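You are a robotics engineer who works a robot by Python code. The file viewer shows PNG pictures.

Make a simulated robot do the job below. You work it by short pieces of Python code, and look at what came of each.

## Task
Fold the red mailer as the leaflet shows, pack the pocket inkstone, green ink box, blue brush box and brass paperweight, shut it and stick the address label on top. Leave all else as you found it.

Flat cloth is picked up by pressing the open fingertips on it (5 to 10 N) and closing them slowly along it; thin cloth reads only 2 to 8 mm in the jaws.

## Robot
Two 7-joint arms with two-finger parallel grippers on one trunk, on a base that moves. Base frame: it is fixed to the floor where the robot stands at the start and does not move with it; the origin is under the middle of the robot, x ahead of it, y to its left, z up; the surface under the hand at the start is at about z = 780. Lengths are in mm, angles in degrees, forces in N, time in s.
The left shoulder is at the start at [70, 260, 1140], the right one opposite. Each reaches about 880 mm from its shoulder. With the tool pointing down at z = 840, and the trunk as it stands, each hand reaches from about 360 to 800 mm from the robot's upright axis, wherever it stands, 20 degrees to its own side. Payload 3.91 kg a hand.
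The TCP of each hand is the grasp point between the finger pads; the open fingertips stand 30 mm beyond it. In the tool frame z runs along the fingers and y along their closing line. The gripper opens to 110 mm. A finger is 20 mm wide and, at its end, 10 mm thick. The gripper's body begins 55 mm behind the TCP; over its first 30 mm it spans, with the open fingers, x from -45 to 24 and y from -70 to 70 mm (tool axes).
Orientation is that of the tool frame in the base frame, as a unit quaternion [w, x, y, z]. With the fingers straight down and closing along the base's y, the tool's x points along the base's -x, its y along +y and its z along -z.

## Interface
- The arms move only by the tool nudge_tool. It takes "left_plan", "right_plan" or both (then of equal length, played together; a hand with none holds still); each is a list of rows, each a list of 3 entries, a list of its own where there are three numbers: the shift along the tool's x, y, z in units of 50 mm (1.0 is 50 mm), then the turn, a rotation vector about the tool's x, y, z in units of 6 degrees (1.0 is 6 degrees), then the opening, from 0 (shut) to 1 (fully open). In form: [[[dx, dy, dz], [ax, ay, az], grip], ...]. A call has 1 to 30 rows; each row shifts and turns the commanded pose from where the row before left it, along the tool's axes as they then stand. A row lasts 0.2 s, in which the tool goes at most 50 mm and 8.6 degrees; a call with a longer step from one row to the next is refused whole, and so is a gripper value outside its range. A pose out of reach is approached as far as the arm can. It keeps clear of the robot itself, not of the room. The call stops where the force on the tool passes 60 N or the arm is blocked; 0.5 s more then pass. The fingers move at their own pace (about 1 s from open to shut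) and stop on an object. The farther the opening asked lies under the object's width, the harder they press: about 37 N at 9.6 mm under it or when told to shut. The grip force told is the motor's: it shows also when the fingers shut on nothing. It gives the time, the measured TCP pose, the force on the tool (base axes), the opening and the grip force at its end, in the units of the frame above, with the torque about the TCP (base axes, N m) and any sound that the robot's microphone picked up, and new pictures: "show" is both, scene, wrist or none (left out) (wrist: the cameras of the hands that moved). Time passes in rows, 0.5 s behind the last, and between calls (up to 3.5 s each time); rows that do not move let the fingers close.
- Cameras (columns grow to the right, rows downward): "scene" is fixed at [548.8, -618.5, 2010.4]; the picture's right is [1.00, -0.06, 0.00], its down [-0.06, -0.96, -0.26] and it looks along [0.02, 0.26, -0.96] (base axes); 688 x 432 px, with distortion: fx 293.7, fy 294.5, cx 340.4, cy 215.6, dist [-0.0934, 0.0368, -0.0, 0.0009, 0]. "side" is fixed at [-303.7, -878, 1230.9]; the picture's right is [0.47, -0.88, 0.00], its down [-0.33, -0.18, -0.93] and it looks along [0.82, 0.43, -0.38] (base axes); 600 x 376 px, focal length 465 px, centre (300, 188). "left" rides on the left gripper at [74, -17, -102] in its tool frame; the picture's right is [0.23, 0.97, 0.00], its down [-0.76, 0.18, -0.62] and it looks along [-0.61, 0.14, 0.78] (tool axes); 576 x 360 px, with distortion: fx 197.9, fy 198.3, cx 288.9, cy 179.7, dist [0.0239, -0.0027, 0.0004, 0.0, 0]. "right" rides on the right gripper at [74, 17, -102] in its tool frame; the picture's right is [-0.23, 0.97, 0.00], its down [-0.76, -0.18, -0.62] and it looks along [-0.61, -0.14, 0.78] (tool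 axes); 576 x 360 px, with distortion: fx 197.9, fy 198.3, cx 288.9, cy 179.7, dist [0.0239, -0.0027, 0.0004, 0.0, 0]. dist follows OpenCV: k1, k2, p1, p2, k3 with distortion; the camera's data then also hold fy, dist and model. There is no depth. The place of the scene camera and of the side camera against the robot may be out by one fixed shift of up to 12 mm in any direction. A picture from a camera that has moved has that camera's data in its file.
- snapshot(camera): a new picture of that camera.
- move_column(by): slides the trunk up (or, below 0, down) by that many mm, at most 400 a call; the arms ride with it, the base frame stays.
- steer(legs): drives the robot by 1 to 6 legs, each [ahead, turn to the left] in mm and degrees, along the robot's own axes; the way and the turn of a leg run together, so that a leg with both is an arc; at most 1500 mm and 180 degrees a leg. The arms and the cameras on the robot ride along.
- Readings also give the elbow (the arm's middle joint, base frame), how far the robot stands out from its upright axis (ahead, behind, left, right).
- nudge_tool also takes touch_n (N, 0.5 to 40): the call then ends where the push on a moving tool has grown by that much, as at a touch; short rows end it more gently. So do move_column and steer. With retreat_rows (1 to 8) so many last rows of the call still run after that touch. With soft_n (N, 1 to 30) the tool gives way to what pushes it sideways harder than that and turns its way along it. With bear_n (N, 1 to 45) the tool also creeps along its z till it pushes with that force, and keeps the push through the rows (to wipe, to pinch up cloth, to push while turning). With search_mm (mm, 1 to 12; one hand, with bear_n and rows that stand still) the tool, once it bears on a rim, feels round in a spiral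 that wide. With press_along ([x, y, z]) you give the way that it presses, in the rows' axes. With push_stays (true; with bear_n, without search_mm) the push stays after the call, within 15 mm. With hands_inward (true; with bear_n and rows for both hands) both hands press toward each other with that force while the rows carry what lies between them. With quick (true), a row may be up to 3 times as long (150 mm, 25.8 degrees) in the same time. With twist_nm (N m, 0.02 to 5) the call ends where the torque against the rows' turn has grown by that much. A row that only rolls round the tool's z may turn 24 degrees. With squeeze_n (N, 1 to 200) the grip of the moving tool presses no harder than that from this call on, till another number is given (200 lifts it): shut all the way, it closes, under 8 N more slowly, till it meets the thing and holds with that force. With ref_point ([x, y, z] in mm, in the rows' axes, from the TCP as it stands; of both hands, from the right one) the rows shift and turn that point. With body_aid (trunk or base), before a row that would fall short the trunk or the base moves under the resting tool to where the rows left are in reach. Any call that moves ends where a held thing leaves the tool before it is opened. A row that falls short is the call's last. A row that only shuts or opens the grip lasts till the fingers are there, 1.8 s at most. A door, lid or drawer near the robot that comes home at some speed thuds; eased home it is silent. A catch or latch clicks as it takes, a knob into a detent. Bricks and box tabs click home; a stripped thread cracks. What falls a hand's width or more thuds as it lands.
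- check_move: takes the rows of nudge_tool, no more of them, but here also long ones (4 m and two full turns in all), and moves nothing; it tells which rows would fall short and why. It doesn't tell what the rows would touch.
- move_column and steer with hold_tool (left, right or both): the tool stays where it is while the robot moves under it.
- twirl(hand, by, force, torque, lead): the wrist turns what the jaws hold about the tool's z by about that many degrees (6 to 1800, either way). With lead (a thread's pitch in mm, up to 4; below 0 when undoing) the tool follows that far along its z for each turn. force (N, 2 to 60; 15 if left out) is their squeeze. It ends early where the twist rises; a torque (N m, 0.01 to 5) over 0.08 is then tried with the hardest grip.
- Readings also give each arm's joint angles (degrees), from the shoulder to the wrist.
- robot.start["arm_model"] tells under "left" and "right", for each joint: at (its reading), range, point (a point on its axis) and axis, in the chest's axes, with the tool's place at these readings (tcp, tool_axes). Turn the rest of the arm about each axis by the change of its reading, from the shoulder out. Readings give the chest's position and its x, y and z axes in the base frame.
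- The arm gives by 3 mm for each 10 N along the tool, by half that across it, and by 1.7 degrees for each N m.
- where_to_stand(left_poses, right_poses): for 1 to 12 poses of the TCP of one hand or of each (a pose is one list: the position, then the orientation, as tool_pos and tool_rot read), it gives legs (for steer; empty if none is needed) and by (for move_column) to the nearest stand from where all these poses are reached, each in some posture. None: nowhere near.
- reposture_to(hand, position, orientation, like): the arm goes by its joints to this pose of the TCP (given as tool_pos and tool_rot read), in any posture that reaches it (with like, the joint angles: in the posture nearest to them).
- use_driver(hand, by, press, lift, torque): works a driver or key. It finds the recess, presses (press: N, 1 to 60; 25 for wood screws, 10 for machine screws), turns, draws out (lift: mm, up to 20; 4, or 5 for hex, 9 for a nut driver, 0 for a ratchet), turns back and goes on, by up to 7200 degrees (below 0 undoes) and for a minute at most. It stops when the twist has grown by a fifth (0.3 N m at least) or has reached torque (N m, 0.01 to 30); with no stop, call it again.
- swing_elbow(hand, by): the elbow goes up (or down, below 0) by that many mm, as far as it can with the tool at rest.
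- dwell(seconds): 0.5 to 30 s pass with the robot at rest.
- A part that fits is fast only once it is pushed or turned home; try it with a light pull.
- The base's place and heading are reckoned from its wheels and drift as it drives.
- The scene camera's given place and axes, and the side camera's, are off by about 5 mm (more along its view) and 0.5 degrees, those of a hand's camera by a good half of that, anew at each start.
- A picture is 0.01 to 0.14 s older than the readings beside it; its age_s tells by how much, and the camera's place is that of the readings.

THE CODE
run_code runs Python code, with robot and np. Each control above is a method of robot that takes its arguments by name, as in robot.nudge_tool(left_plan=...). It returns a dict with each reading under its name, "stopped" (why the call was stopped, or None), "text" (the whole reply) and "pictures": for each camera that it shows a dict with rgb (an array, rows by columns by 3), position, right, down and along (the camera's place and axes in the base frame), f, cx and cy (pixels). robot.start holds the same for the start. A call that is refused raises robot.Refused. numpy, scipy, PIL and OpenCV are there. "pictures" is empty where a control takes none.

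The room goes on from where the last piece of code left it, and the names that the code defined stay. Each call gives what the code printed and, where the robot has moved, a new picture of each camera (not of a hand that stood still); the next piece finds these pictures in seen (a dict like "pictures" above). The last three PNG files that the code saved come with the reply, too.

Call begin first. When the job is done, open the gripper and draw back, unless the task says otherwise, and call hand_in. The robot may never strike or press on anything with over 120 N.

Request:
begin()

```text
The code runs in /workdir/runs/start0.
t: 0.0
left_tool_pos: [316.4, -13.7, 1096.1]
left_tool_rot: [-0.001, 0.0, 1.0, -0.001]
left_wrist_force: [0.5, -0.1, 0.2]
left_moment: [-0.01, -0.04, 0.01]
left_finger_gap: 110.1
left_gripper_force: 0.1
left_joint angles: [125.9, -0.5, -79.3, 118.7, -79.0, 35.8, -143.8]
left_elbow: [373.3, 228.7, 1366.0]
right_tool_pos: [433.5, -347.2, 992.7]
right_tool_rot: [0.001, 0.0, 1.0, 0.0]
right_wrist_force: [0.2, 0.3, 0.4]
right_moment: [-0.01, -0.02, 0.04]
right_finger_gap: 109.8
right_gripper_force: 0.1
right_joint angles: [122.8, 51.8, -111.1, 123.3, -83.6, 19.4, 158.9]
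right_elbow: [290.3, -541.0, 1268.6]
trunk travel left (down, up): [-650.0, 290.0]
robot x, y, heading: [0.8, 1.2, 0.1]
stands out: [484.0, 284.0, 323.0, 614.0]
chest position: [0.4, -0.7, 1140.2]
chest axes: [[1.0, 0.0, -0.0002], [0.0, 1.0, 0.0002], [0.0002, -0.0002, 1.0]]
at 0 s; pictures: scene, right, left, side
```

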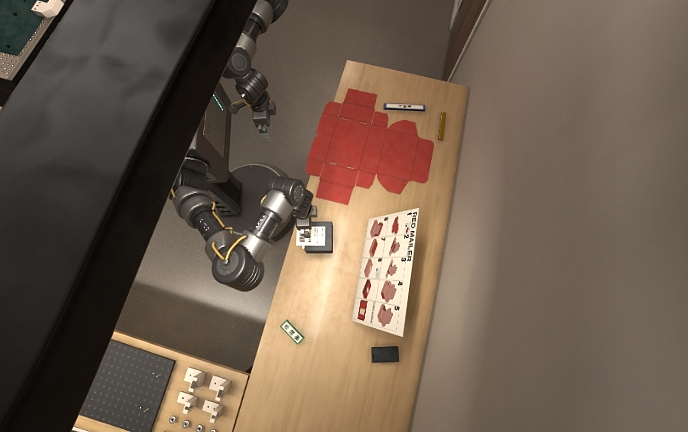

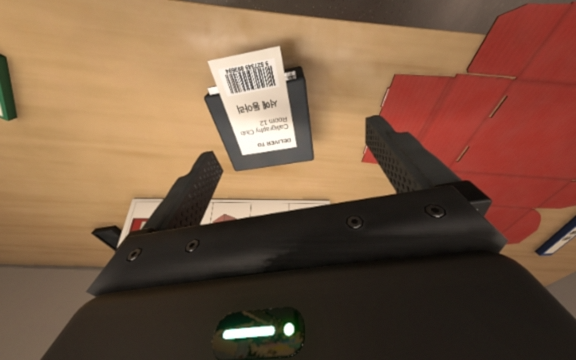

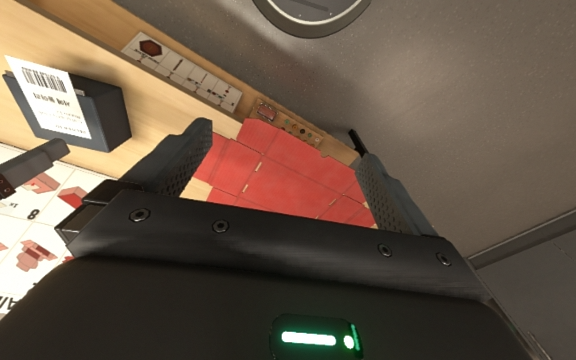

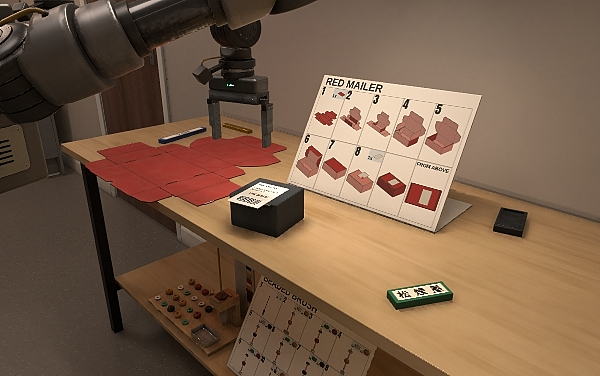

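```python
from PIL import Image
import json, os
print(robot.start.keys())
for k,v in robot.start['pictures'].items():
    print(k, {a:(b if a!='rgb' else b.shape) for a,b in v.items()})
print(robot.start['arm_model'])
def save(img,name,box=None,s=2):
    im=Image.fromarray(np.asarray(img).astype(np.uint8))
    if box: im=im.crop(box)
    im=im.resize((int(im.width*s),int(im.height*s)),Image.LANCZOS)
    im.save(name)
P=robot.start['pictures']
save(P['scene']['rgb'],'a.png',(270,50,490,380),4)
save(P['side']['rgb'],'b.png',(280,60,500,240),6)
save(P['side']['rgb'],'c.png',(60,100,320,250),5)
print(os.getcwd(), os.listdir('.'))
```

```text
dict_keys(['stopped', 'text', 't', 'left_tool_pos', 'left_tool_rot', 'left_wrist_force', 'left_moment', 'left_finger_gap', 'left_gripper_force', 'left_joint angles', 'left_elbow', 'right_tool_pos', 'right_tool_rot', 'right_wrist_force', 'right_moment', 'right_finger_gap', 'right_gripper_force', 'right_joint angles', 'right_elbow', 'trunk travel left (down, up)', 'robot x, y, heading', 'stands out', 'chest position', 'chest axes', 'pictures', 'arm_model'])
scene {'position': array([ 548.8, -618.5, 2010.4]), 'right': array([ 0.9983, -0.0588,  0.    ]), 'down': array([-0.0568, -0.9628, -0.2641]), 'along': array([ 0.0155,  0.2636, -0.9645]), 'f': 293.7, 'cx': 340.4, 'cy': 215.6, 'fy': 294.5, 'dist': array([-0.0934,  0.0368, -0.    ,  0.0009,  0.    ]), 'model': 'radial', 'age_s': 0.104, 'rgb': (432, 688, 3)}
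right {'position': array([ 360.9, -330.3, 1095.8]), 'right': array([ 2.270e-01,  9.739e-01, -9.000e-04]), 'down': array([ 0.7626, -0.1773,  0.6221]), 'along': array([ 0.6058, -0.1419, -0.7829]), 'f': 197.9, 'cx': 288.9, 'cy': 179.7, 'fy': 198.3, 'dist': array([ 0.0239, -0.0027,  0.0004,  0.    ,  0.    ]), 'model': 'radial', 'age_s': 0.113, 'rgb': (360, 576, 3)}
left {'position': array([ 243.1,  -30. , 1198.9]), 'right': array([-0.2284,  0.9736,  0.0012]), 'down': array([0.7624, 0.1782, 0.622 ]), 'along': array([ 0.6054,  0.1429, -0.783 ]), 'f': 197.9, 'cx': 288.9, 'cy': 179.7, 'fy': 198.3, 'dist': array([ 0.0239, -0.0027,  0.0004,  0.    ,  0.    ]), 'model': 'radial', 'age_s': 0.087, 'rgb': (360, 576, 3)}
side {'position': array([-303.7, -878. , 1230.9]), 'right': array([ 0.4666, -0.8845,  0.    ]), 'down': array([-0.3323, -0.1753, -0.9267]), 'along': array([ 0.8197,  0.4324, -0.3757]), 'f': 465.3, 'cx': 300.0, 'cy': 188.0, 'age_s': 0.098, 'rgb': (376, 600, 3)}
{'left': {'at': [125.89, -0.47, -79.31, 118.7, -79.03, 35.79, -143.76], 'range': [[-66.0, 170.0], [-23.0, 147.0], [-147.0, 147.0], [2.0, 144.0], [-84.0, 84.0], [-115.0, 115.0], [-172.0, 172.0]], 'point': [[69.8, 188.0, 0.0], [69.8, 260.4, 0.0], [161.8, 259.5, 66.6], [372.8, 226.8, 226.4], [279.4, 12.9, 208.9], [315.9, -13.9, 145.9], [315.8, -13.9, 90.9]], 'axis': [[0.0, -1.0, 0.0002], [-0.5863, 0.0002, 0.8101], [-0.81, 0.0081, -0.5863], [0.5749, -0.1856, -0.7969], [-0.6552, 0.4789, -0.5843], [0.5905, 0.807, -0.0007], [0.0009, 0.0002, 1.0]], 'slides': [False, False, False, False, False, False, False], 'tcp': [315.7, -13.9, -44.1], 'tool_axes': [[-1.0, -0.0008, 0.0009], [-0.0008, 1.0, -0.0002], [-0.0009, -0.0002, -1.0]]}, 'right': {'at': [122.81, 51.77, -111.1, 123.28, -83.65, 19.41, 158.89], 'range': [[-66.0, 170.0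], [-23.0, 147.0], [-147.0, 147.0], [2.0, 144.0], [-84.0, 84.0], [-115.0, 115.0], [-172.0, 172.0]], 'point': [[69.8, -187.6, 0.1], [69.8, -259.9, 0.1], [128.9, -349.1, 38.2], [291.7, -539.3, 130.0], [410.2, -337.8, 116.0], [434.2, -347.1, 42.8], [434.2, -347.2, -12.2]], 'axis': [[0.0, -1.0, 0.0002], [0.542, -0.0002, -0.8404], [0.52, -0.7855, 0.3355], [-0.268, 0.223, 0.9373], [0.8798, -0.3399, 0.3324], [0.3606, 0.9327, -0.0008], [-0.0002, -0.0008, -1.0]], 'slides': [False, False, False, False, False, False, False], 'tcp': [434.1, -347.3, -147.2], 'tool_axes': [[-1.0, 0.0005, 0.0002], [0.0005, 1.0, -0.0008], [-0.0002, -0.0008, -1.0]]}}
/workdir/runs/start0 ['now.json', '.link', '.new', 'a.png', '.mark', 'c.png', '.shown', 'printed.txt', 'pics', 'b.png']
at 0 s; pictures: a.png, b.png, c.png
```

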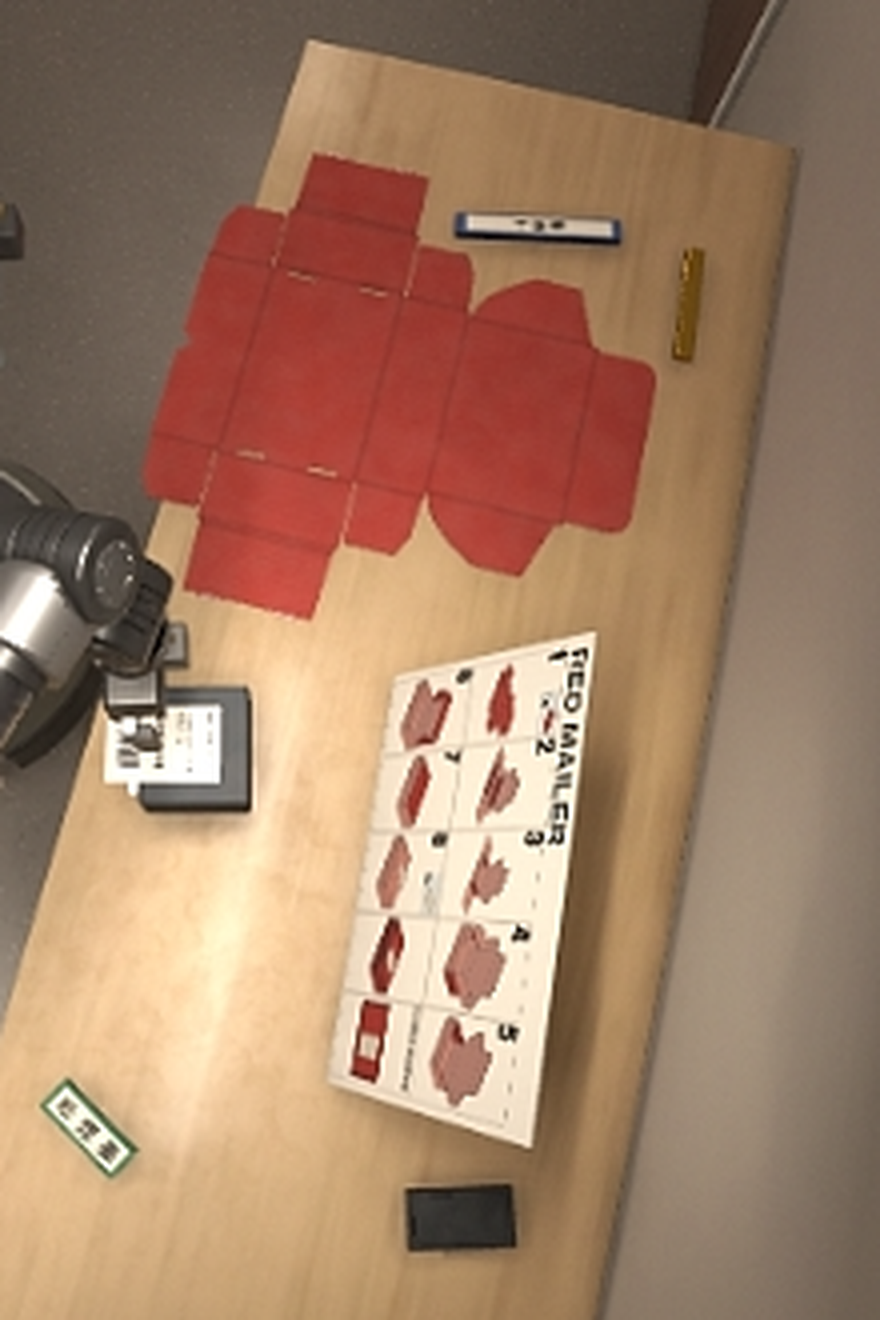

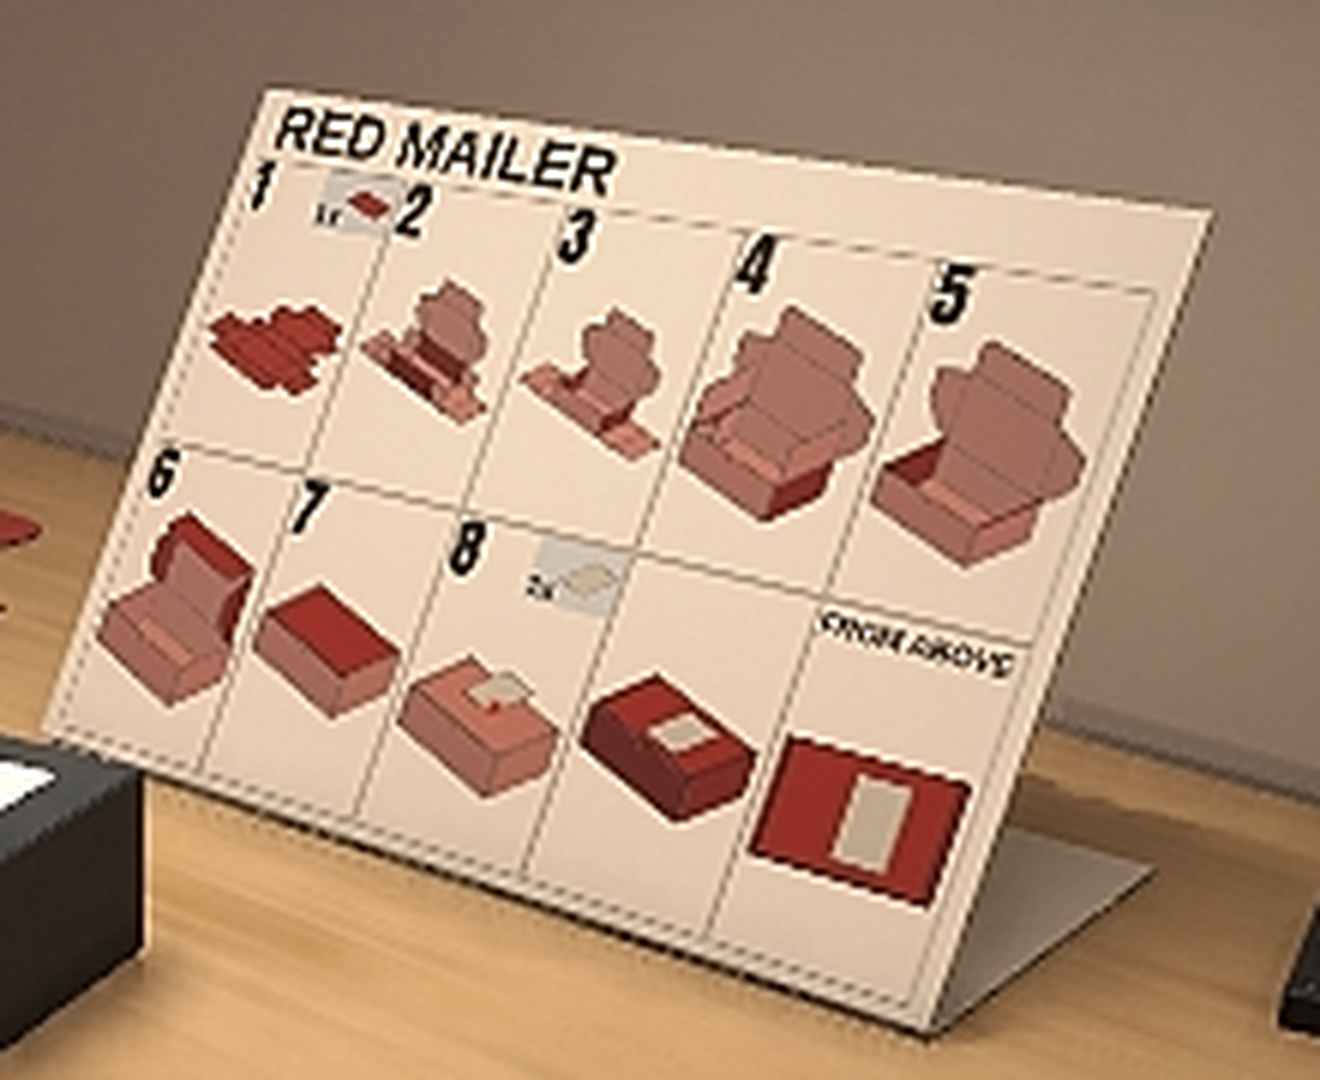

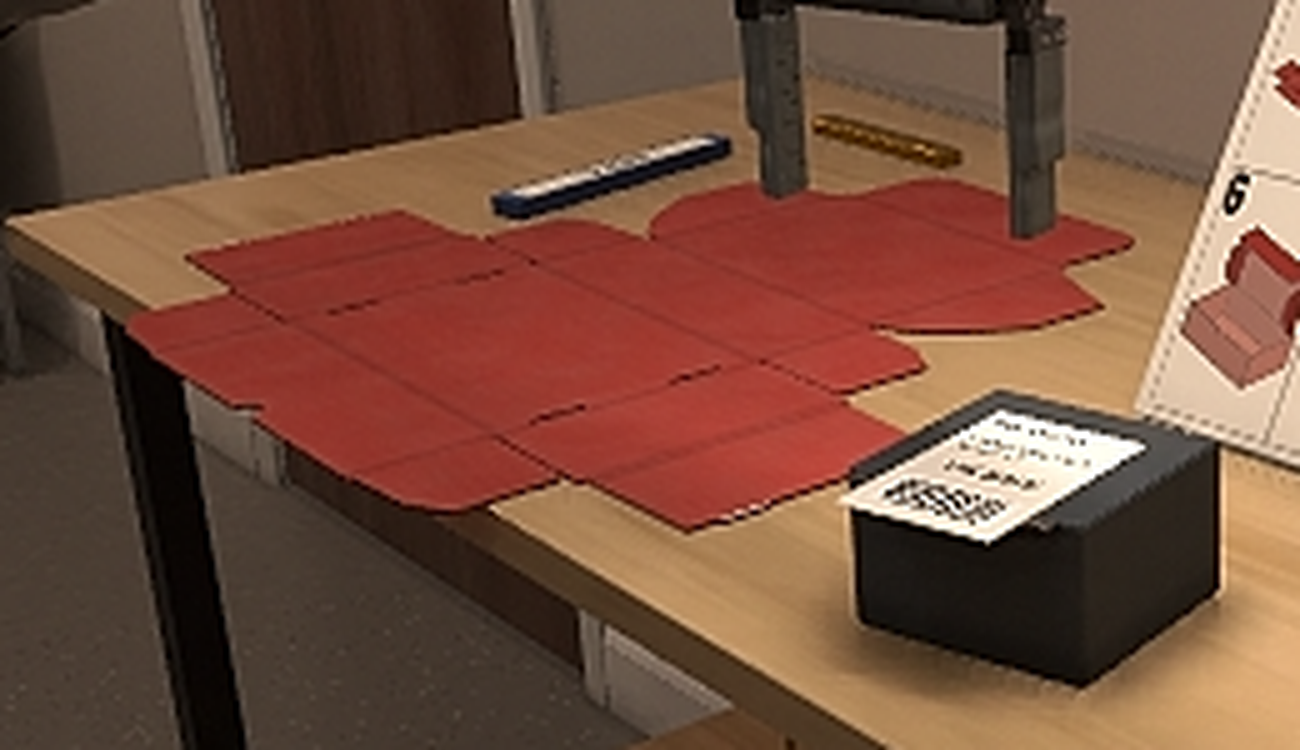

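```python
import time, cv2
from scipy.spatial.transform import Rotation as Rot, Slerp
def Kd(c):
    K=np.array([[c['f'],0,c['cx']],[0,c.get('fy',c['f']),c['cy']],[0,0,1.]])
    d=np.array(c.get('dist',np.zeros(5)),float)
    return K,d
def camR(c): return np.array([c['right'],c['down'],c['along']],float)
def proj(c,P):
    P=np.atleast_2d(np.asarray(P,float)); K,d=Kd(c)
    X=(P-c['position'])@camR(c).T
    z=X[:,2].copy(); z[z<1]=1
    x=X[:,0]/z;y=X[:,1]/z;r2=x*x+y*y
    r2c=np.minimum(r2,4.0)
    k=1+d[0]*r2c+d[1]*r2c**2+d[4]*r2c**3
    xd=x*k+2*d[2]*x*y+d[3]*(r2+2*x*x); yd=y*k+d[2]*(r2+2*y*y)+2*d[3]*x*y
    uv=np.stack([K[0,0]*xd+K[0,2],K[1,1]*yd+K[1,2]],1)
    uv[X[:,2]<1]=-1e4
    return uv
def ray(c,uv):
    K,d=Kd(c); uv=np.atleast_2d(np.asarray(uv,float))
    n=cv2.undistortPointsIter(uv.reshape(-1,1,2),K,d,None,None,(cv2.TERM_CRITERIA_COUNT|cv2.TERM_CRITERIA_EPS,50,1e-8)).reshape(-1,2)
    D=np.c_[n,np.ones(len(n))]@camR(c)
    return D/np.linalg.norm(D,axis=1,keepdims=True)
def onz(c,uv,z):
    D=ray(c,uv); t=(z-c['position'][2])/D[:,2]
    return c['position']+D*t[:,None]
def tri(obs):
    A=np.zeros((3,3));b=np.zeros(3)
    for c,uv in obs:
        d=ray(c,uv)[0];M=np.eye(3)-np.outer(d,d);A+=M;b+=M@c['position']
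    p=np.linalg.solve(A,b)
    return p,[np.round(proj(c,p)[0]-uv,1) for c,uv in obs]
def topmap(c,xr,yr,z,s=2,name=None,grid=50):
    # image: up = +x, left = +y
    xs=np.arange(xr[1],xr[0],-1/s); ys=np.arange(yr[1],yr[0],-1/s)
    X,Y=np.meshgrid(xs,ys,indexing='ij')
    uv=proj(c,np.c_[X.ravel(),Y.ravel(),np.full(X.size,z)]).astype(np.float32).reshape(*X.shape,2)
    im=cv2.remap(np.ascontiguousarray(c['rgb']),uv[...,0],uv[...,1],cv2.INTER_CUBIC)
    if grid:
        for x in range(int(np.ceil(xr[0]/grid)*grid),int(xr[1])+1,grid):
            r=int((xr[1]-x)*s); cv2.line(im,(0,r),(12,r),(0,255,255),1); cv2.putText(im,str(x),(14,r+4),0,0.4,(0,255,255),1)
            for y in range(int(np.ceil(yr[0]/grid)*grid),int(yr[1])+1,grid):
                q=int((yr[1]-y)*s); cv2.circle(im,(q,r),1,(0,255,255),-1)
        for y in range(int(np.ceil(yr[0]/grid)*grid),int(yr[1])+1,grid):
            q=int((yr[1]-y)*s); cv2.putText(im,str(y),(q-12,12),0,0.4,(0,255,255),1)
    if name: Image.fromarray(im).save(name)
    return im
topmap(P['scene'],(250,1200),(-900,650),780,1,'a.png',100)
topmap(P['scene'],(350,1100),(-250,450),780,1.6,'b.png',50);
```

```text
at 0 s; pictures: a.png, b.png
```

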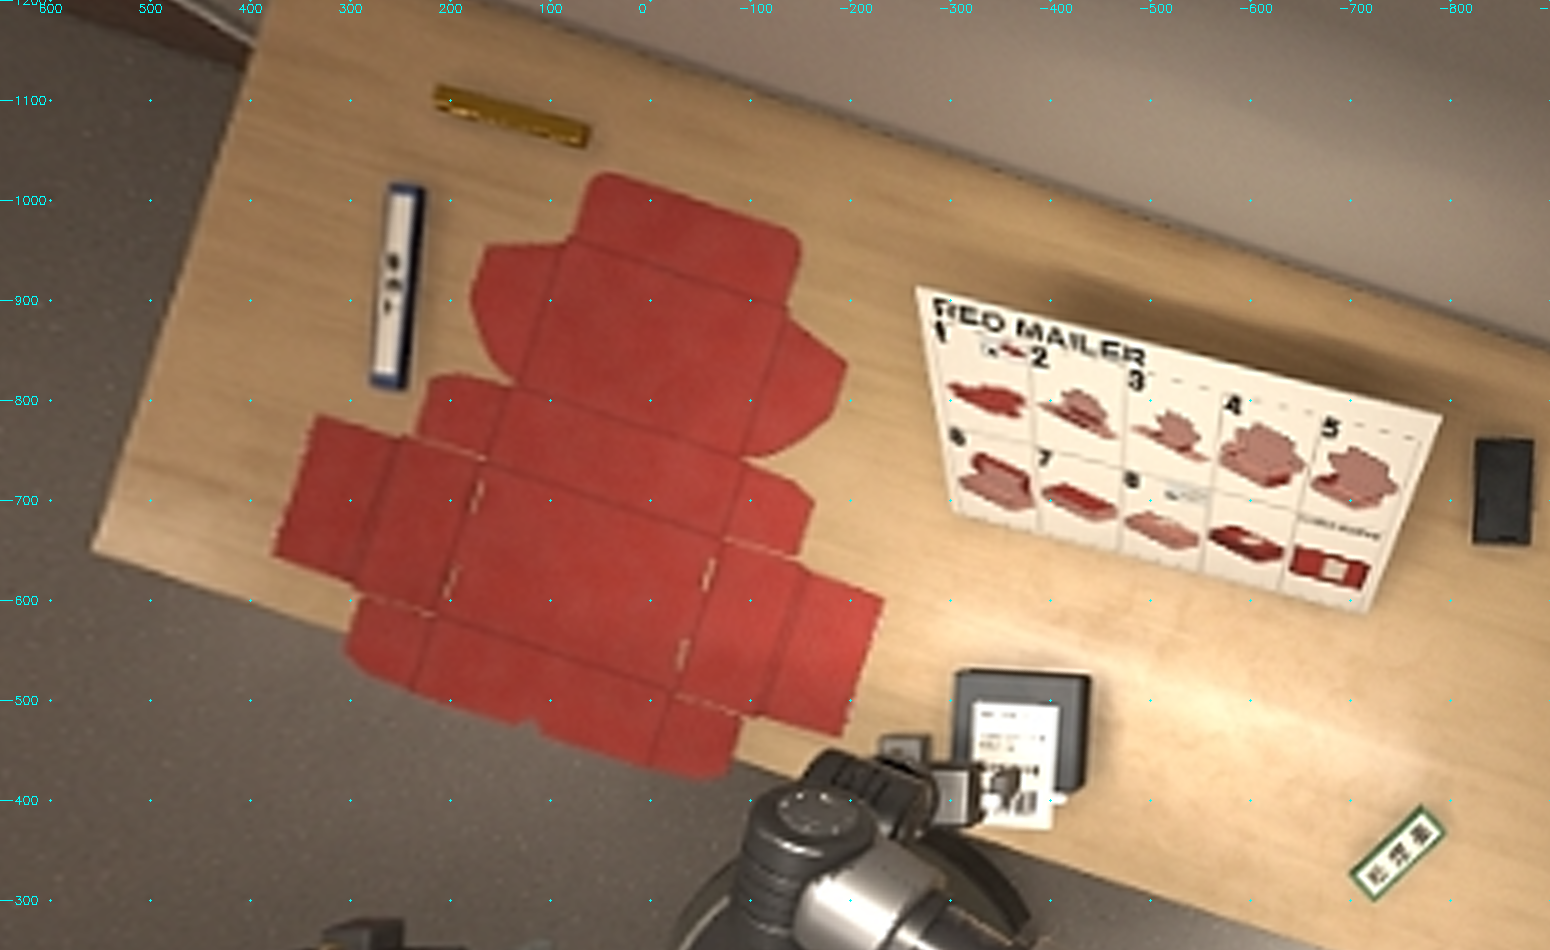

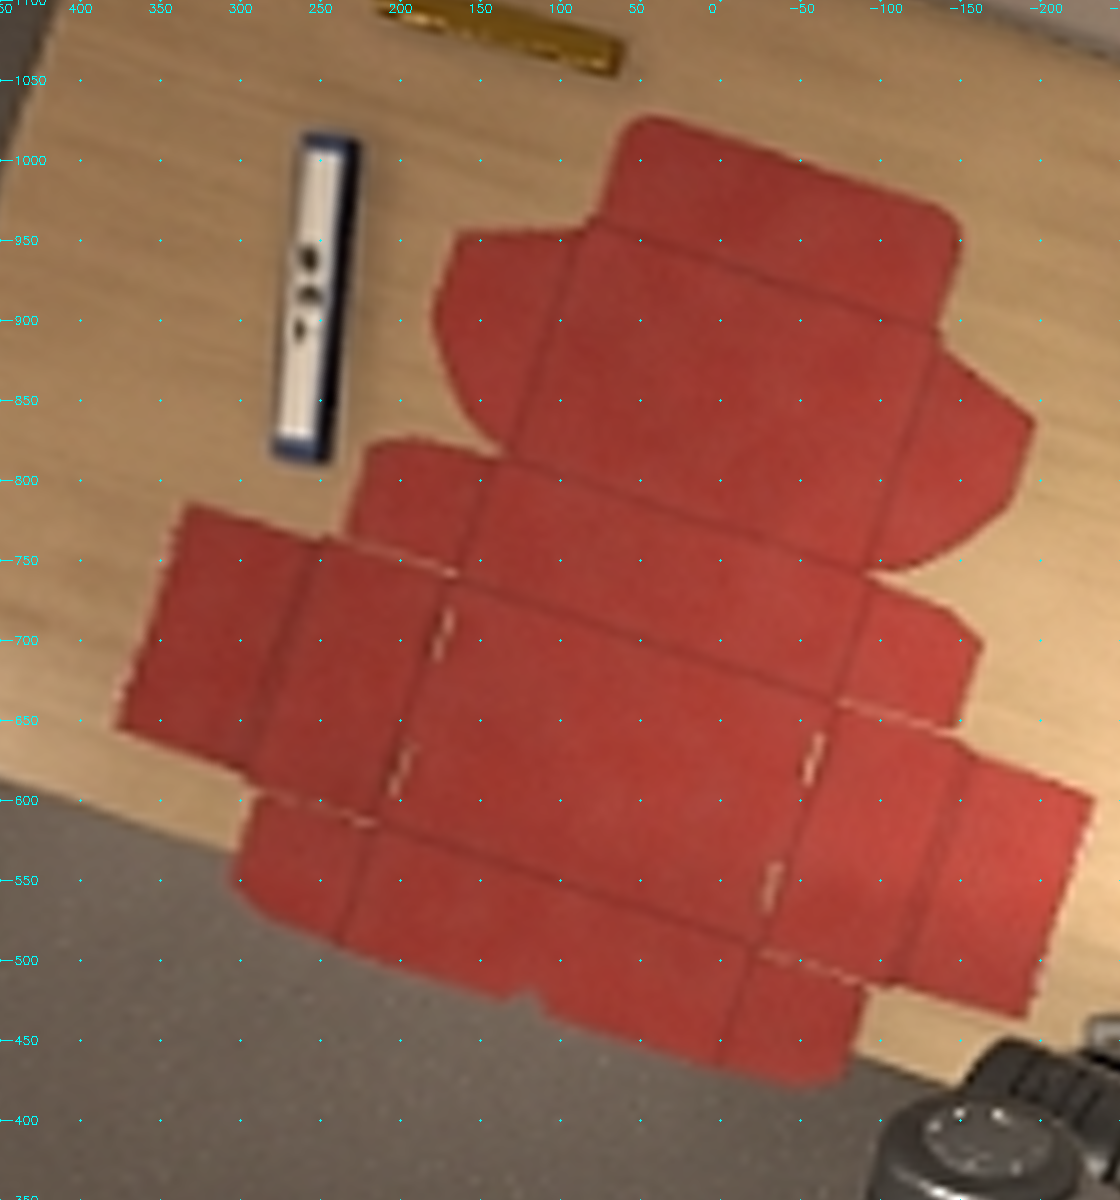

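```python
for nm,a,b in [('TL',(419,208),(324,75)),('TR',(403,336.5),(482,95)),('BL',(368.5,219),(287,181)),('BR',(352.5,320.5),(435,232))]:
    print(nm,tri([(P['scene'],np.array(a)),(P['side'],np.array(b))]))
S={'r':robot.start}
def q2R(q): return Rot.from_quat([q[1],q[2],q[3],q[0]]).as_matrix()
def R2q(R):
    q=Rot.from_matrix(R).as_quat(); return [float(q[3]),float(q[0]),float(q[1]),float(q[2])]
def pose(h):
    r=S['r']; return np.array(r[h+'_tool_pos'],float),q2R(r[h+'_tool_rot'])
GR={'left':1.0,'right':1.0}
def unit(v): v=np.asarray(v,float); return v/np.linalg.norm(v)
def Rzx(z,x):
    z=unit(z); x=np.asarray(x,float); x=unit(x-z*(x@z)); return np.c_[x,np.cross(z,x),z]
def Rzy(z,y):
    z=unit(z); y=np.asarray(y,float); y=unit(y-z*(y@z)); return np.c_[np.cross(y,z),y,z]
def rot(ax,deg): return Rot.from_rotvec(unit(ax)*np.radians(deg)).as_matrix()
def nsteps(p0,R0,p1,R1,mm,dg):
    a=np.degrees(Rot.from_matrix(R0.T@R1).magnitude())
    return max(1,int(np.ceil(np.linalg.norm(p1-p0)/mm-1e-6)),int(np.ceil(a/dg-1e-6)))
def interp(p0,R0,p1,R1,n):
    rv=Rot.from_matrix(R0.T@R1).as_rotvec()
    return [(p0+(p1-p0)*i/n, R0@Rot.from_rotvec(rv*i/n).as_matrix()) for i in range(1,n+1)]
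def torows(p0,R0,poses,g):
    rows=[]
    for i,(p,R) in enumerate(poses):
        d=R0.T@(p-p0)/50; a=np.degrees(Rot.from_matrix(R0.T@R).as_rotvec())/6
        rows.append([[float(x) for x in d],[float(x) for x in a],float(g[i] if hasattr(g,'__len__') else g)]); p0,R0=p,R
    return rows
def upd(r):
    S['r']=r; return r
AM=robot.start['arm_model']
def chest():
    r=S['r']; return np.array(r['chest position'],float),np.array(r['chest axes'],float).T
def fk(h,q,ch=None):
    m=AM[h]; pts=np.array(m['point'],float); ax=np.array(m['axis'],float); tcp=np.array(m['tcp'],float); R=np.array(m['tool_axes'],float).T
    for i in range(7):
        Q=Rot.from_rotvec(ax[i]/np.linalg.norm(ax[i])*np.radians(q[i]-m['at'][i])).as_matrix(); o=pts[i].copy()
        pts[i:]=(pts[i:]-o)@Q.T+o; ax[i:]=ax[i:]@Q.T; tcp=Q@(tcp-o)+o; R=Q@R
    cp,cR=ch if ch is not None else chest()
    return cR@tcp+cp,cR@R,pts@cR.T+cp,ax@cR.T
for h in ['left','right']:
    print(h,fk(h,robot.start[h+'_joint angles'])[0],pose(h)[0])
    print(np.round(fk(h,[0]*7)[2]),np.round(fk(h,[0]*7)[3],2),np.round(fk(h,[0]*7)[0]),np.round(fk(h,[0]*7)[1],2))
```

```text
TL (array([ 837.58919794, -345.59000918, 1045.08165415]), [array([0.3, 0.6]), array([-0.8, -0.1])])
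TR (array([ 736.31523879, -757.34459446, 1045.0529    ]), [array([0.2, 0.8]), array([-1.2,  0.1])])
BL (array([ 689.9686537 , -310.49043112,  787.97749597]), [array([0.5, 0.9]), array([-1.5, -0.3])])
BR (array([ 591.76985172, -720.80715294,  781.16468557]), [array([0.2, 0.7]), array([-1.4, -0.1])])
left [ 315.85594403  -14.79155286 1096.03133233] [ 316.4  -13.7 1096.1]
[[  70.  187. 1140.]
 [  70.  260. 1140.]
 [  70.  260. 1027.]
 [ 101.  260.  762.]
 [  70.  260.  530.]
 [  70.  260.  452.]
 [  70.  260.  397.]] [[ 0. -1.  0.]
 [ 1.  0. -0.]
 [ 0.  0.  1.]
 [-0. -1.  0.]
 [ 1. -0. -0.]
 [-0. -1.  0.]
 [ 0.  0.  1.]] [ 70. 260. 262.] [[-1.  0. -0.]
 [ 0.  1. -0.]
 [ 0. -0. -1.]]
right [ 434.43370032 -347.8712835   992.72626636] [ 433.5 -347.2  992.7]
[[  70. -188. 1140.]
 [  70. -261. 1140.]
 [  70. -261. 1027.]
 [ 101. -261.  762.]
 [  70. -261.  530.]
 [  70. -261.  452.]
 [  70. -261.  397.]] [[ 0. -1.  0.]
 [-1. -0.  0.]
 [-0. -0. -1.]
 [ 0. -1.  0.]
 [-1. -0.  0.]
 [ 0. -1.  0.]
 [-0. -0. -1.]] [  70. -261.  262.] [[-1. -0. -0.]
 [-0.  1. -0.]
 [ 0. -0. -1.]]
at 0 s; pictures: none, as the robot has not moved
```

```python
def brief(r,hs=('left','right')):
    out=[f"t={r['t']} stopped={r['stopped']}"]
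    for h in hs:
        out.append(f" {h}: p={r[h+'_tool_pos']} F={r[h+'_wrist_force']} M={r[h+'_moment']} gap={r[h+'_finger_gap']} gf={r[h+'_gripper_force']} q={r[h+'_joint angles']}")
    for k in r:
        if 'sound' in k or 'heard' in k: out.append(f" {k}: {r[k]}")
    print('\n'.join(out))
def path(h,wps,mm=30,dg=6):
    p0,R0=pose(h); out=[]
    for p,R in wps:
        p=np.asarray(p,float); R=R0 if R is None else R
        out+=interp(p0,R0,p,R,nsteps(p0,R0,p,R,mm,dg)); p0,R0=p,R
    return out
def play(plans,g=None,quiet=False,**kw):
    # plans: hand -> list of (p,R)
    n=max(len(v) for v in plans.values()); rows={}
    for h,v in plans.items():
        v=list(v)+[v[-1]]*(n-len(v))
        gg=GR[h] if (g is None or (isinstance(g,dict) and h not in g)) else (g[h] if isinstance(g,dict) else g)
        rows[h]=torows(*pose(h),v,gg); GR[h]=rows[h][-1][2]
    for i in range(0,n,30):
        r=upd(robot.nudge_tool(**{h+'_plan':rows[h][i:i+30] for h in rows},**kw))
        if r['stopped']: break
    if not quiet or r['stopped']:
        brief(r,tuple(plans))
        for h,v in plans.items():
            p,R=pose(h); print('  err',h,np.round(p-v[-1][0],1),round(np.degrees(Rot.from_matrix(R.T@v[-1][1]).magnitude()),1))
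    return r
def go(h,p,R=None,g=None,mm=30,dg=6,**kw):
    return play({h:path(h,[(p,R)],mm,dg)},g,**kw)
def chk(h,wps):
    rows=torows(*pose(h),path(h,wps,150,20),GR[h])
    r=robot.check_move(**{h+'_plan':rows[:30]}); print(r['text'][:900]); return r
def snap(c):
    r=robot.snapshot(camera=c); return r['pictures'][c]
LC=np.array([714,-534,915.]); Lr=unit([-100,-411,0]); Lu=unit([146,-36,260]); Ln=np.cross(Lr,Lu); print(Ln)
CO={'left':np.array([74,-17,-102.]),'right':np.array([74,17,-102.])}
Rl=Rzx([0.687,-0.167,-0.707],[0,0,-1])
pl=LC+Ln*230-Rl@CO['right']
print(pl)
chk('right',[((450,-420,1040),None),(pl,Rl)])
```

```text
[-0.84110915  0.20464943  0.50065121]
[ 637.45863344 -532.84577334 1010.35134882]
every row is in reach
at 0 s; pictures: scene, side
```

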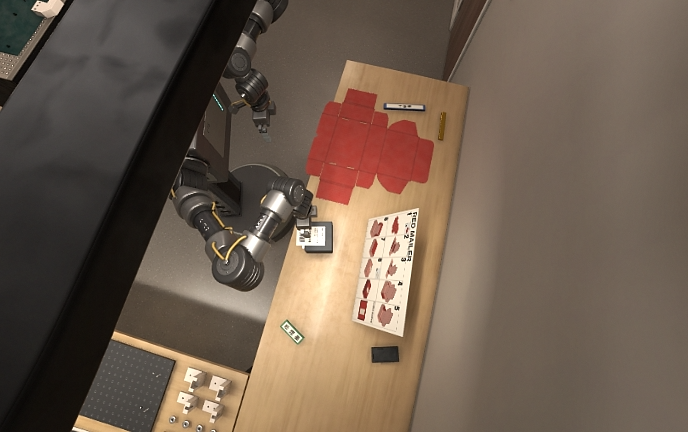

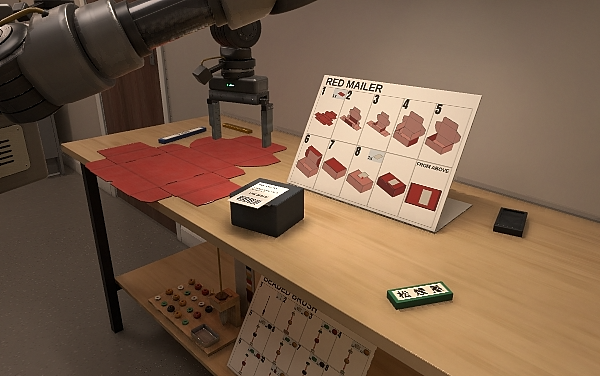

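```python
r=play({'right':path('right',[((450,-420,1040),None),(pl,Rl)])})
c=snap('right')
def planemap(c,o,a,b,ar,br,s=3):
    A,B=np.meshgrid(np.arange(ar[0],ar[1],1/s),np.arange(br[1],br[0],-1/s))
    W=o+A.reshape(-1,1)*a+B.reshape(-1,1)*b
    uv=proj(c,W).astype(np.float32).reshape(*A.shape,2)
    return cv2.remap(np.ascontiguousarray(c['rgb']),uv[...,0],uv[...,1],cv2.INTER_CUBIC)
Image.fromarray(planemap(c,LC,Lr,Lu,(-220,220),(-160,160),3)).save('a.png')
```

```text
t=2.9 stopped=None
 right: p=[640.7, -533.2, 1009.2] F=[-0.2, -0.7, 0.0] M=[0.0, -0.02, -0.01] gap=109.8 gf=0.0 q=[118.6, 63.7, -119.7, 94.2, -51.6, -18.0, 129.3]
  err right [ 3.2 -0.4 -1.2] 0.3
at 3 s; pictures: scene, right, side, a.png
```

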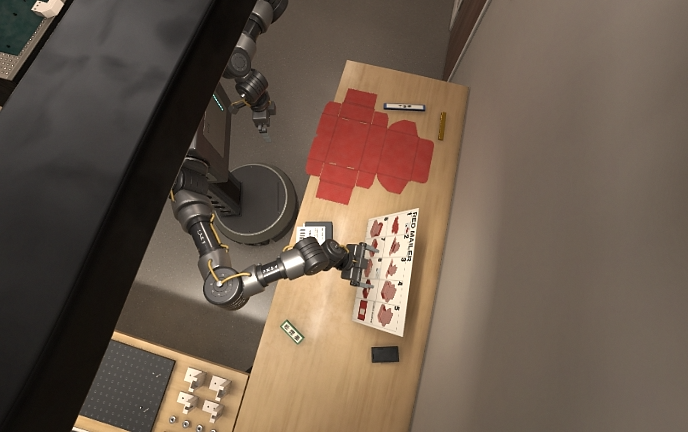

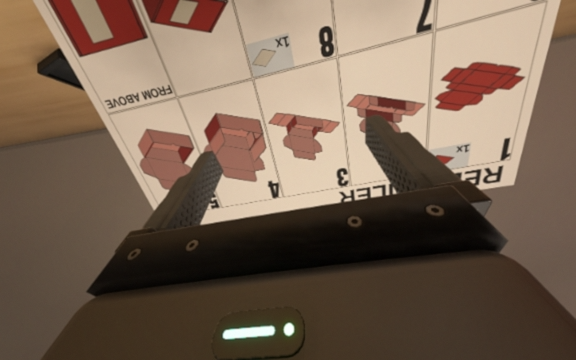

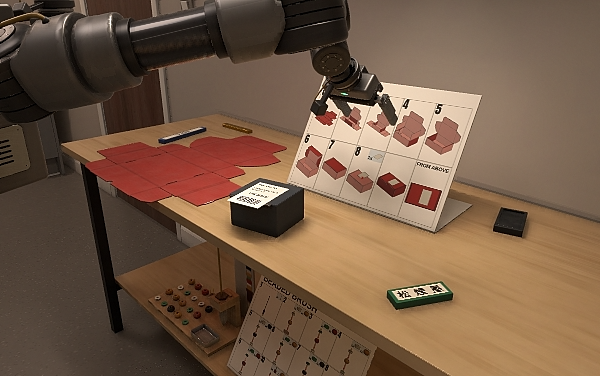

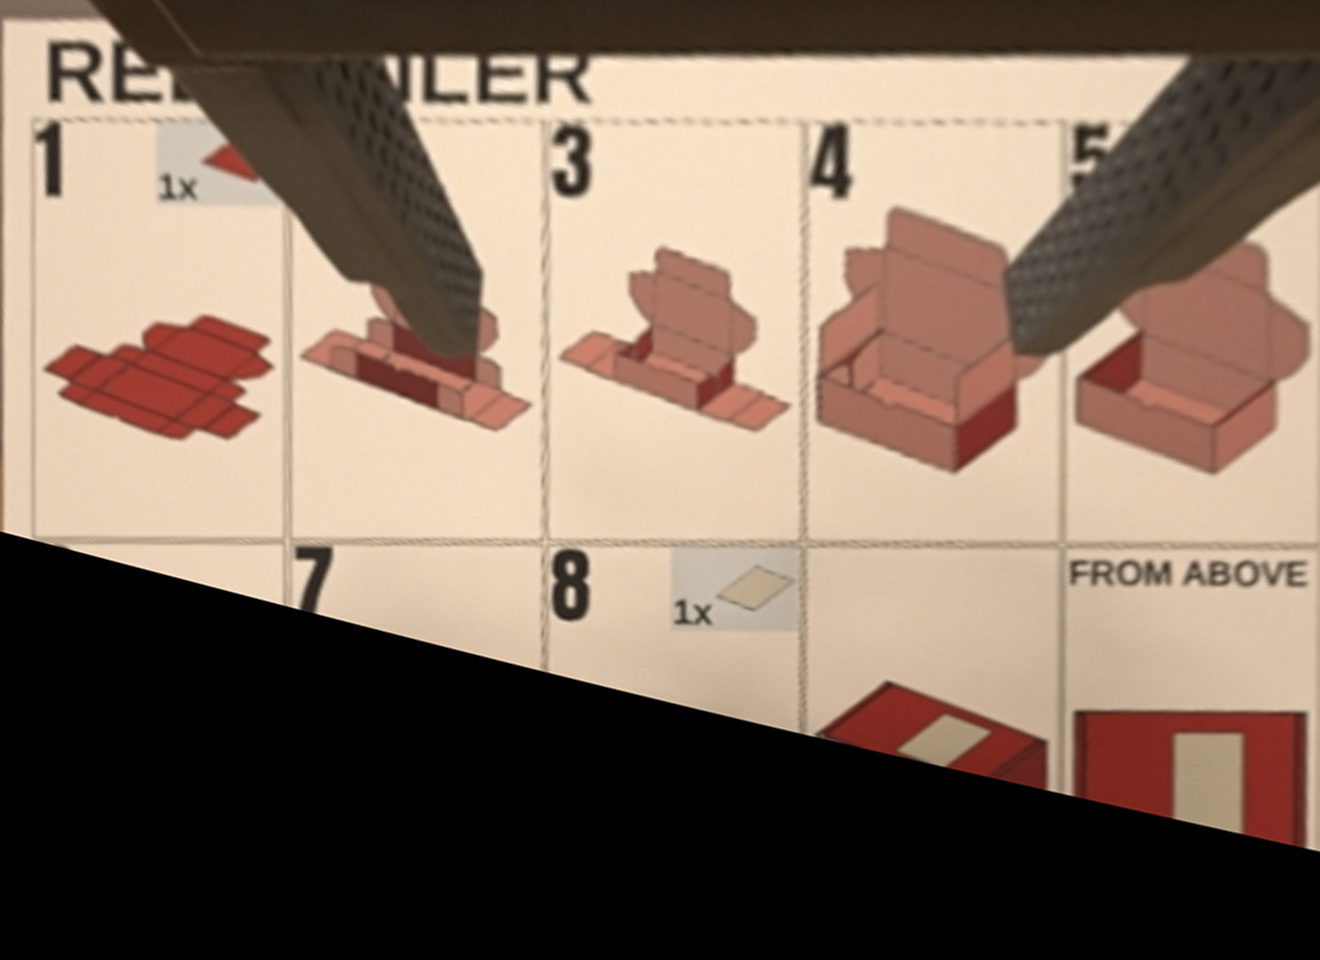

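```python
ims=[]
for (a,b,d) in [(-90,65,205),(130,65,205),(130,-70,215),(-110,-70,215)]:
    p=LC+Lr*a+Lu*b+Ln*d-Rl@CO['right']
    go('right',p,Rl)
    c=snap('right')
    ims.append(planemap(c,LC,Lr,Lu,(a-110,a+110),(b-60,b+60),4))
Image.fromarray(np.vstack([np.hstack(ims[:2]),np.hstack(ims[:1:-1])])).save('a.png')
```

```text
t=4.2 stopped=None
 right: p=[709.9, -458.0, 1052.7] F=[0.9, -0.8, -0.5] M=[0.02, 0.01, -0.02] gap=109.8 gf=0.0 q=[118.0, 47.5, -117.4, 83.3, -56.0, -14.3, 137.3]
  err right [-1.5  0.3 -1.4] 0.5
t=6.3 stopped=None
 right: p=[659.4, -672.9, 1054.8] F=[-0.5, 0.2, 0.5] M=[0.02, -0.02, -0.01] gap=109.8 gf=0.1 q=[120.3, 63.6, -120.5, 64.6, -48.7, 1.9, 106.7]
  err right [ 0.1 -0.8  0.7] 0.4
t=7.8 stopped=None
 right: p=[587.5, -656.7, 945.5] F=[0.1, -0.9, -0.7] M=[-0.01, 0.01, -0.01] gap=109.8 gf=0.1 q=[114.4, 78.2, -122.9, 87.2, -38.8, -11.2, 109.3]
  err right [ 2.2 -2.9  3.3] 0.4
t=10.2 stopped=None
 right: p=[640.2, -419.5, 940.6] F=[-0.5, 0.7, 0.4] M=[0.01, 0.01, 0.02] gap=109.8 gf=0.1 q=[108.2, 53.4, -117.5, 104.5, -53.2, -32.5, 148.4]
  err right [-1.9  1.1 -1.6] 0.5
at 10 s; pictures: scene, right, side, a.png
```

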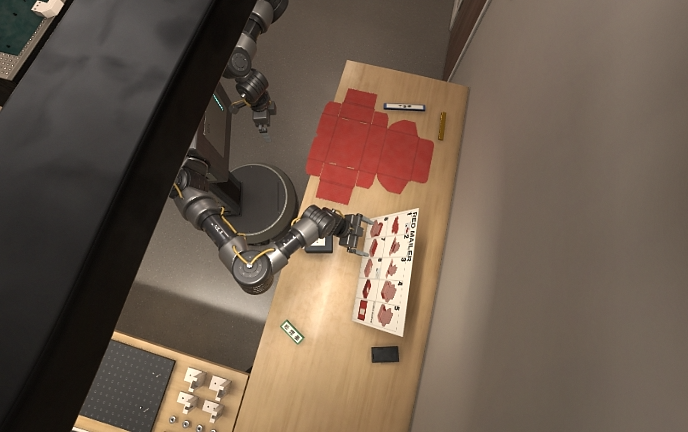

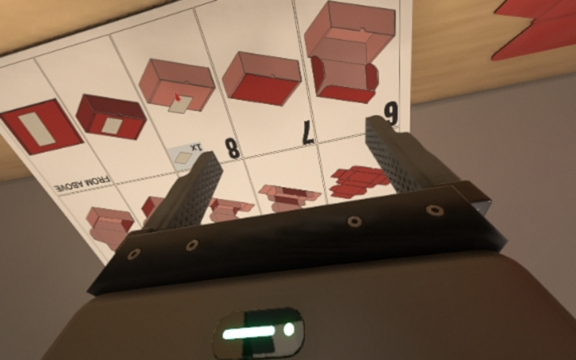

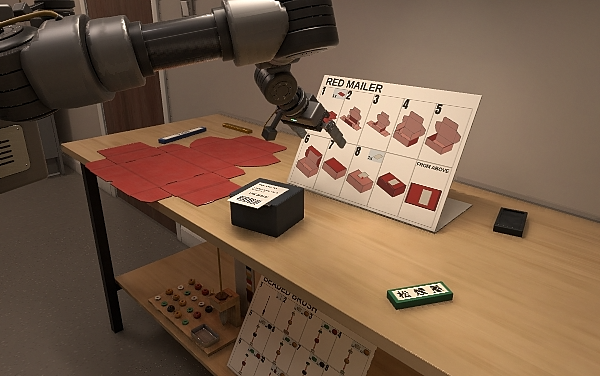

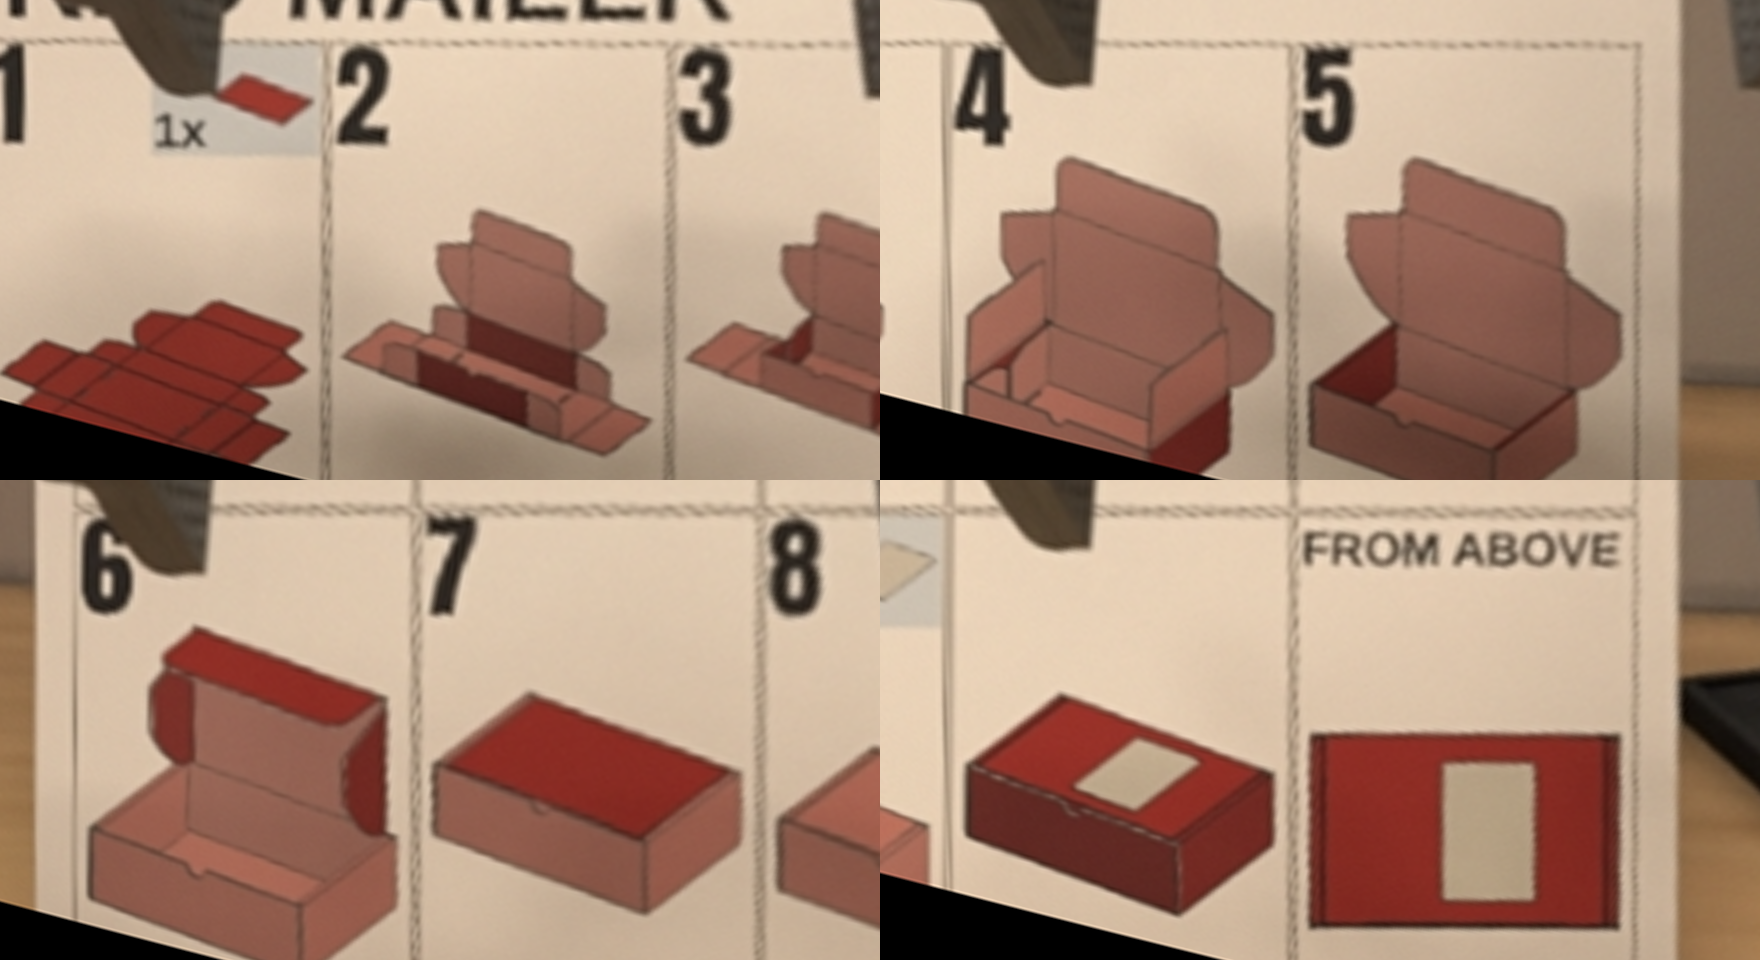

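```python
RD=np.array([[-1,0,0],[0,1,0],[0,0,-1.]])
play({'right':path('right',[((540,-400,1020),None),((400,-280,1090),RD)]),'left':path('left',[((380,230,1090),RD)])})
tx,ty=110,235
a=np.degrees(np.arctan2(ty,tx)); d=np.hypot(tx,ty)
r=upd(robot.steer(legs=[[0,float(a)],[float(d),0],[0,float(-18-a)]]))
print(r['text'])
```

```text
t=13.1 stopped=None
 right: p=[497.9, -361.2, 1041.5] F=[-0.4, -0.3, 0.4] M=[0.0, -0.01, -0.01] gap=109.8 gf=0.1 q=[125.5, 54.7, -106.4, 130.0, -83.9, -6.9, 172.4]
 left: p=[370.1, 202.7, 1091.9] F=[0.6, -0.1, -0.2] M=[-0.04, -0.02, -0.03] gap=110.1 gf=0.0 q=[139.4, 32.8, -105.8, 133.0, -69.6, 38.1, -168.6]
  err right [ 97.9 -81.2 -48.5] 31.8
  err left [ -9.9 -27.3   1.9] 0.2
t: 21.6
left_tool_pos: [523.2, 324.1, 1091.3]
left_tool_rot: [-0.001, 0.164, 0.987, 0.0]
left_wrist_force: [-0.4, 0.6, -0.3]
left_moment: [0.01, 0.01, 0.05]
left_finger_gap: 110.1
left_gripper_force: 0.0
left_joint angles: [139.2, 32.8, -105.7, 133.1, -69.6, 38.0, -168.5]
left_elbow: [527.2, 571.4, 1390.3]
right_tool_pos: [462.8, -251.1, 1041.0]
right_tool_rot: [0.253, 0.231, 0.937, -0.073]
right_wrist_force: [-0.7, 0.6, -0.3]
right_moment: [-0.01, -0.01, -0.06]
right_finger_gap: 109.8
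right_gripper_force: 0.0
right_joint angles: [125.3, 54.4, -106.3, 129.9, -84.2, -6.7, 172.5]
right_elbow: [185.9, -358.3, 1272.0]
trunk travel left (down, up): [-650.0, 290.0]
robot x, y, heading: [106.6, 249.9, -19.0]
stands out: [532.0, 284.0, 512.0, 622.0]
chest position: [107.2, 251.7, 1139.4]
chest axes: [[0.9462, -0.3237, -0.0001], [0.3237, 0.9462, -0.0004], [0.0003, 0.0004, 1.0]]
at 22 s; pictures: scene, right, left, side
```

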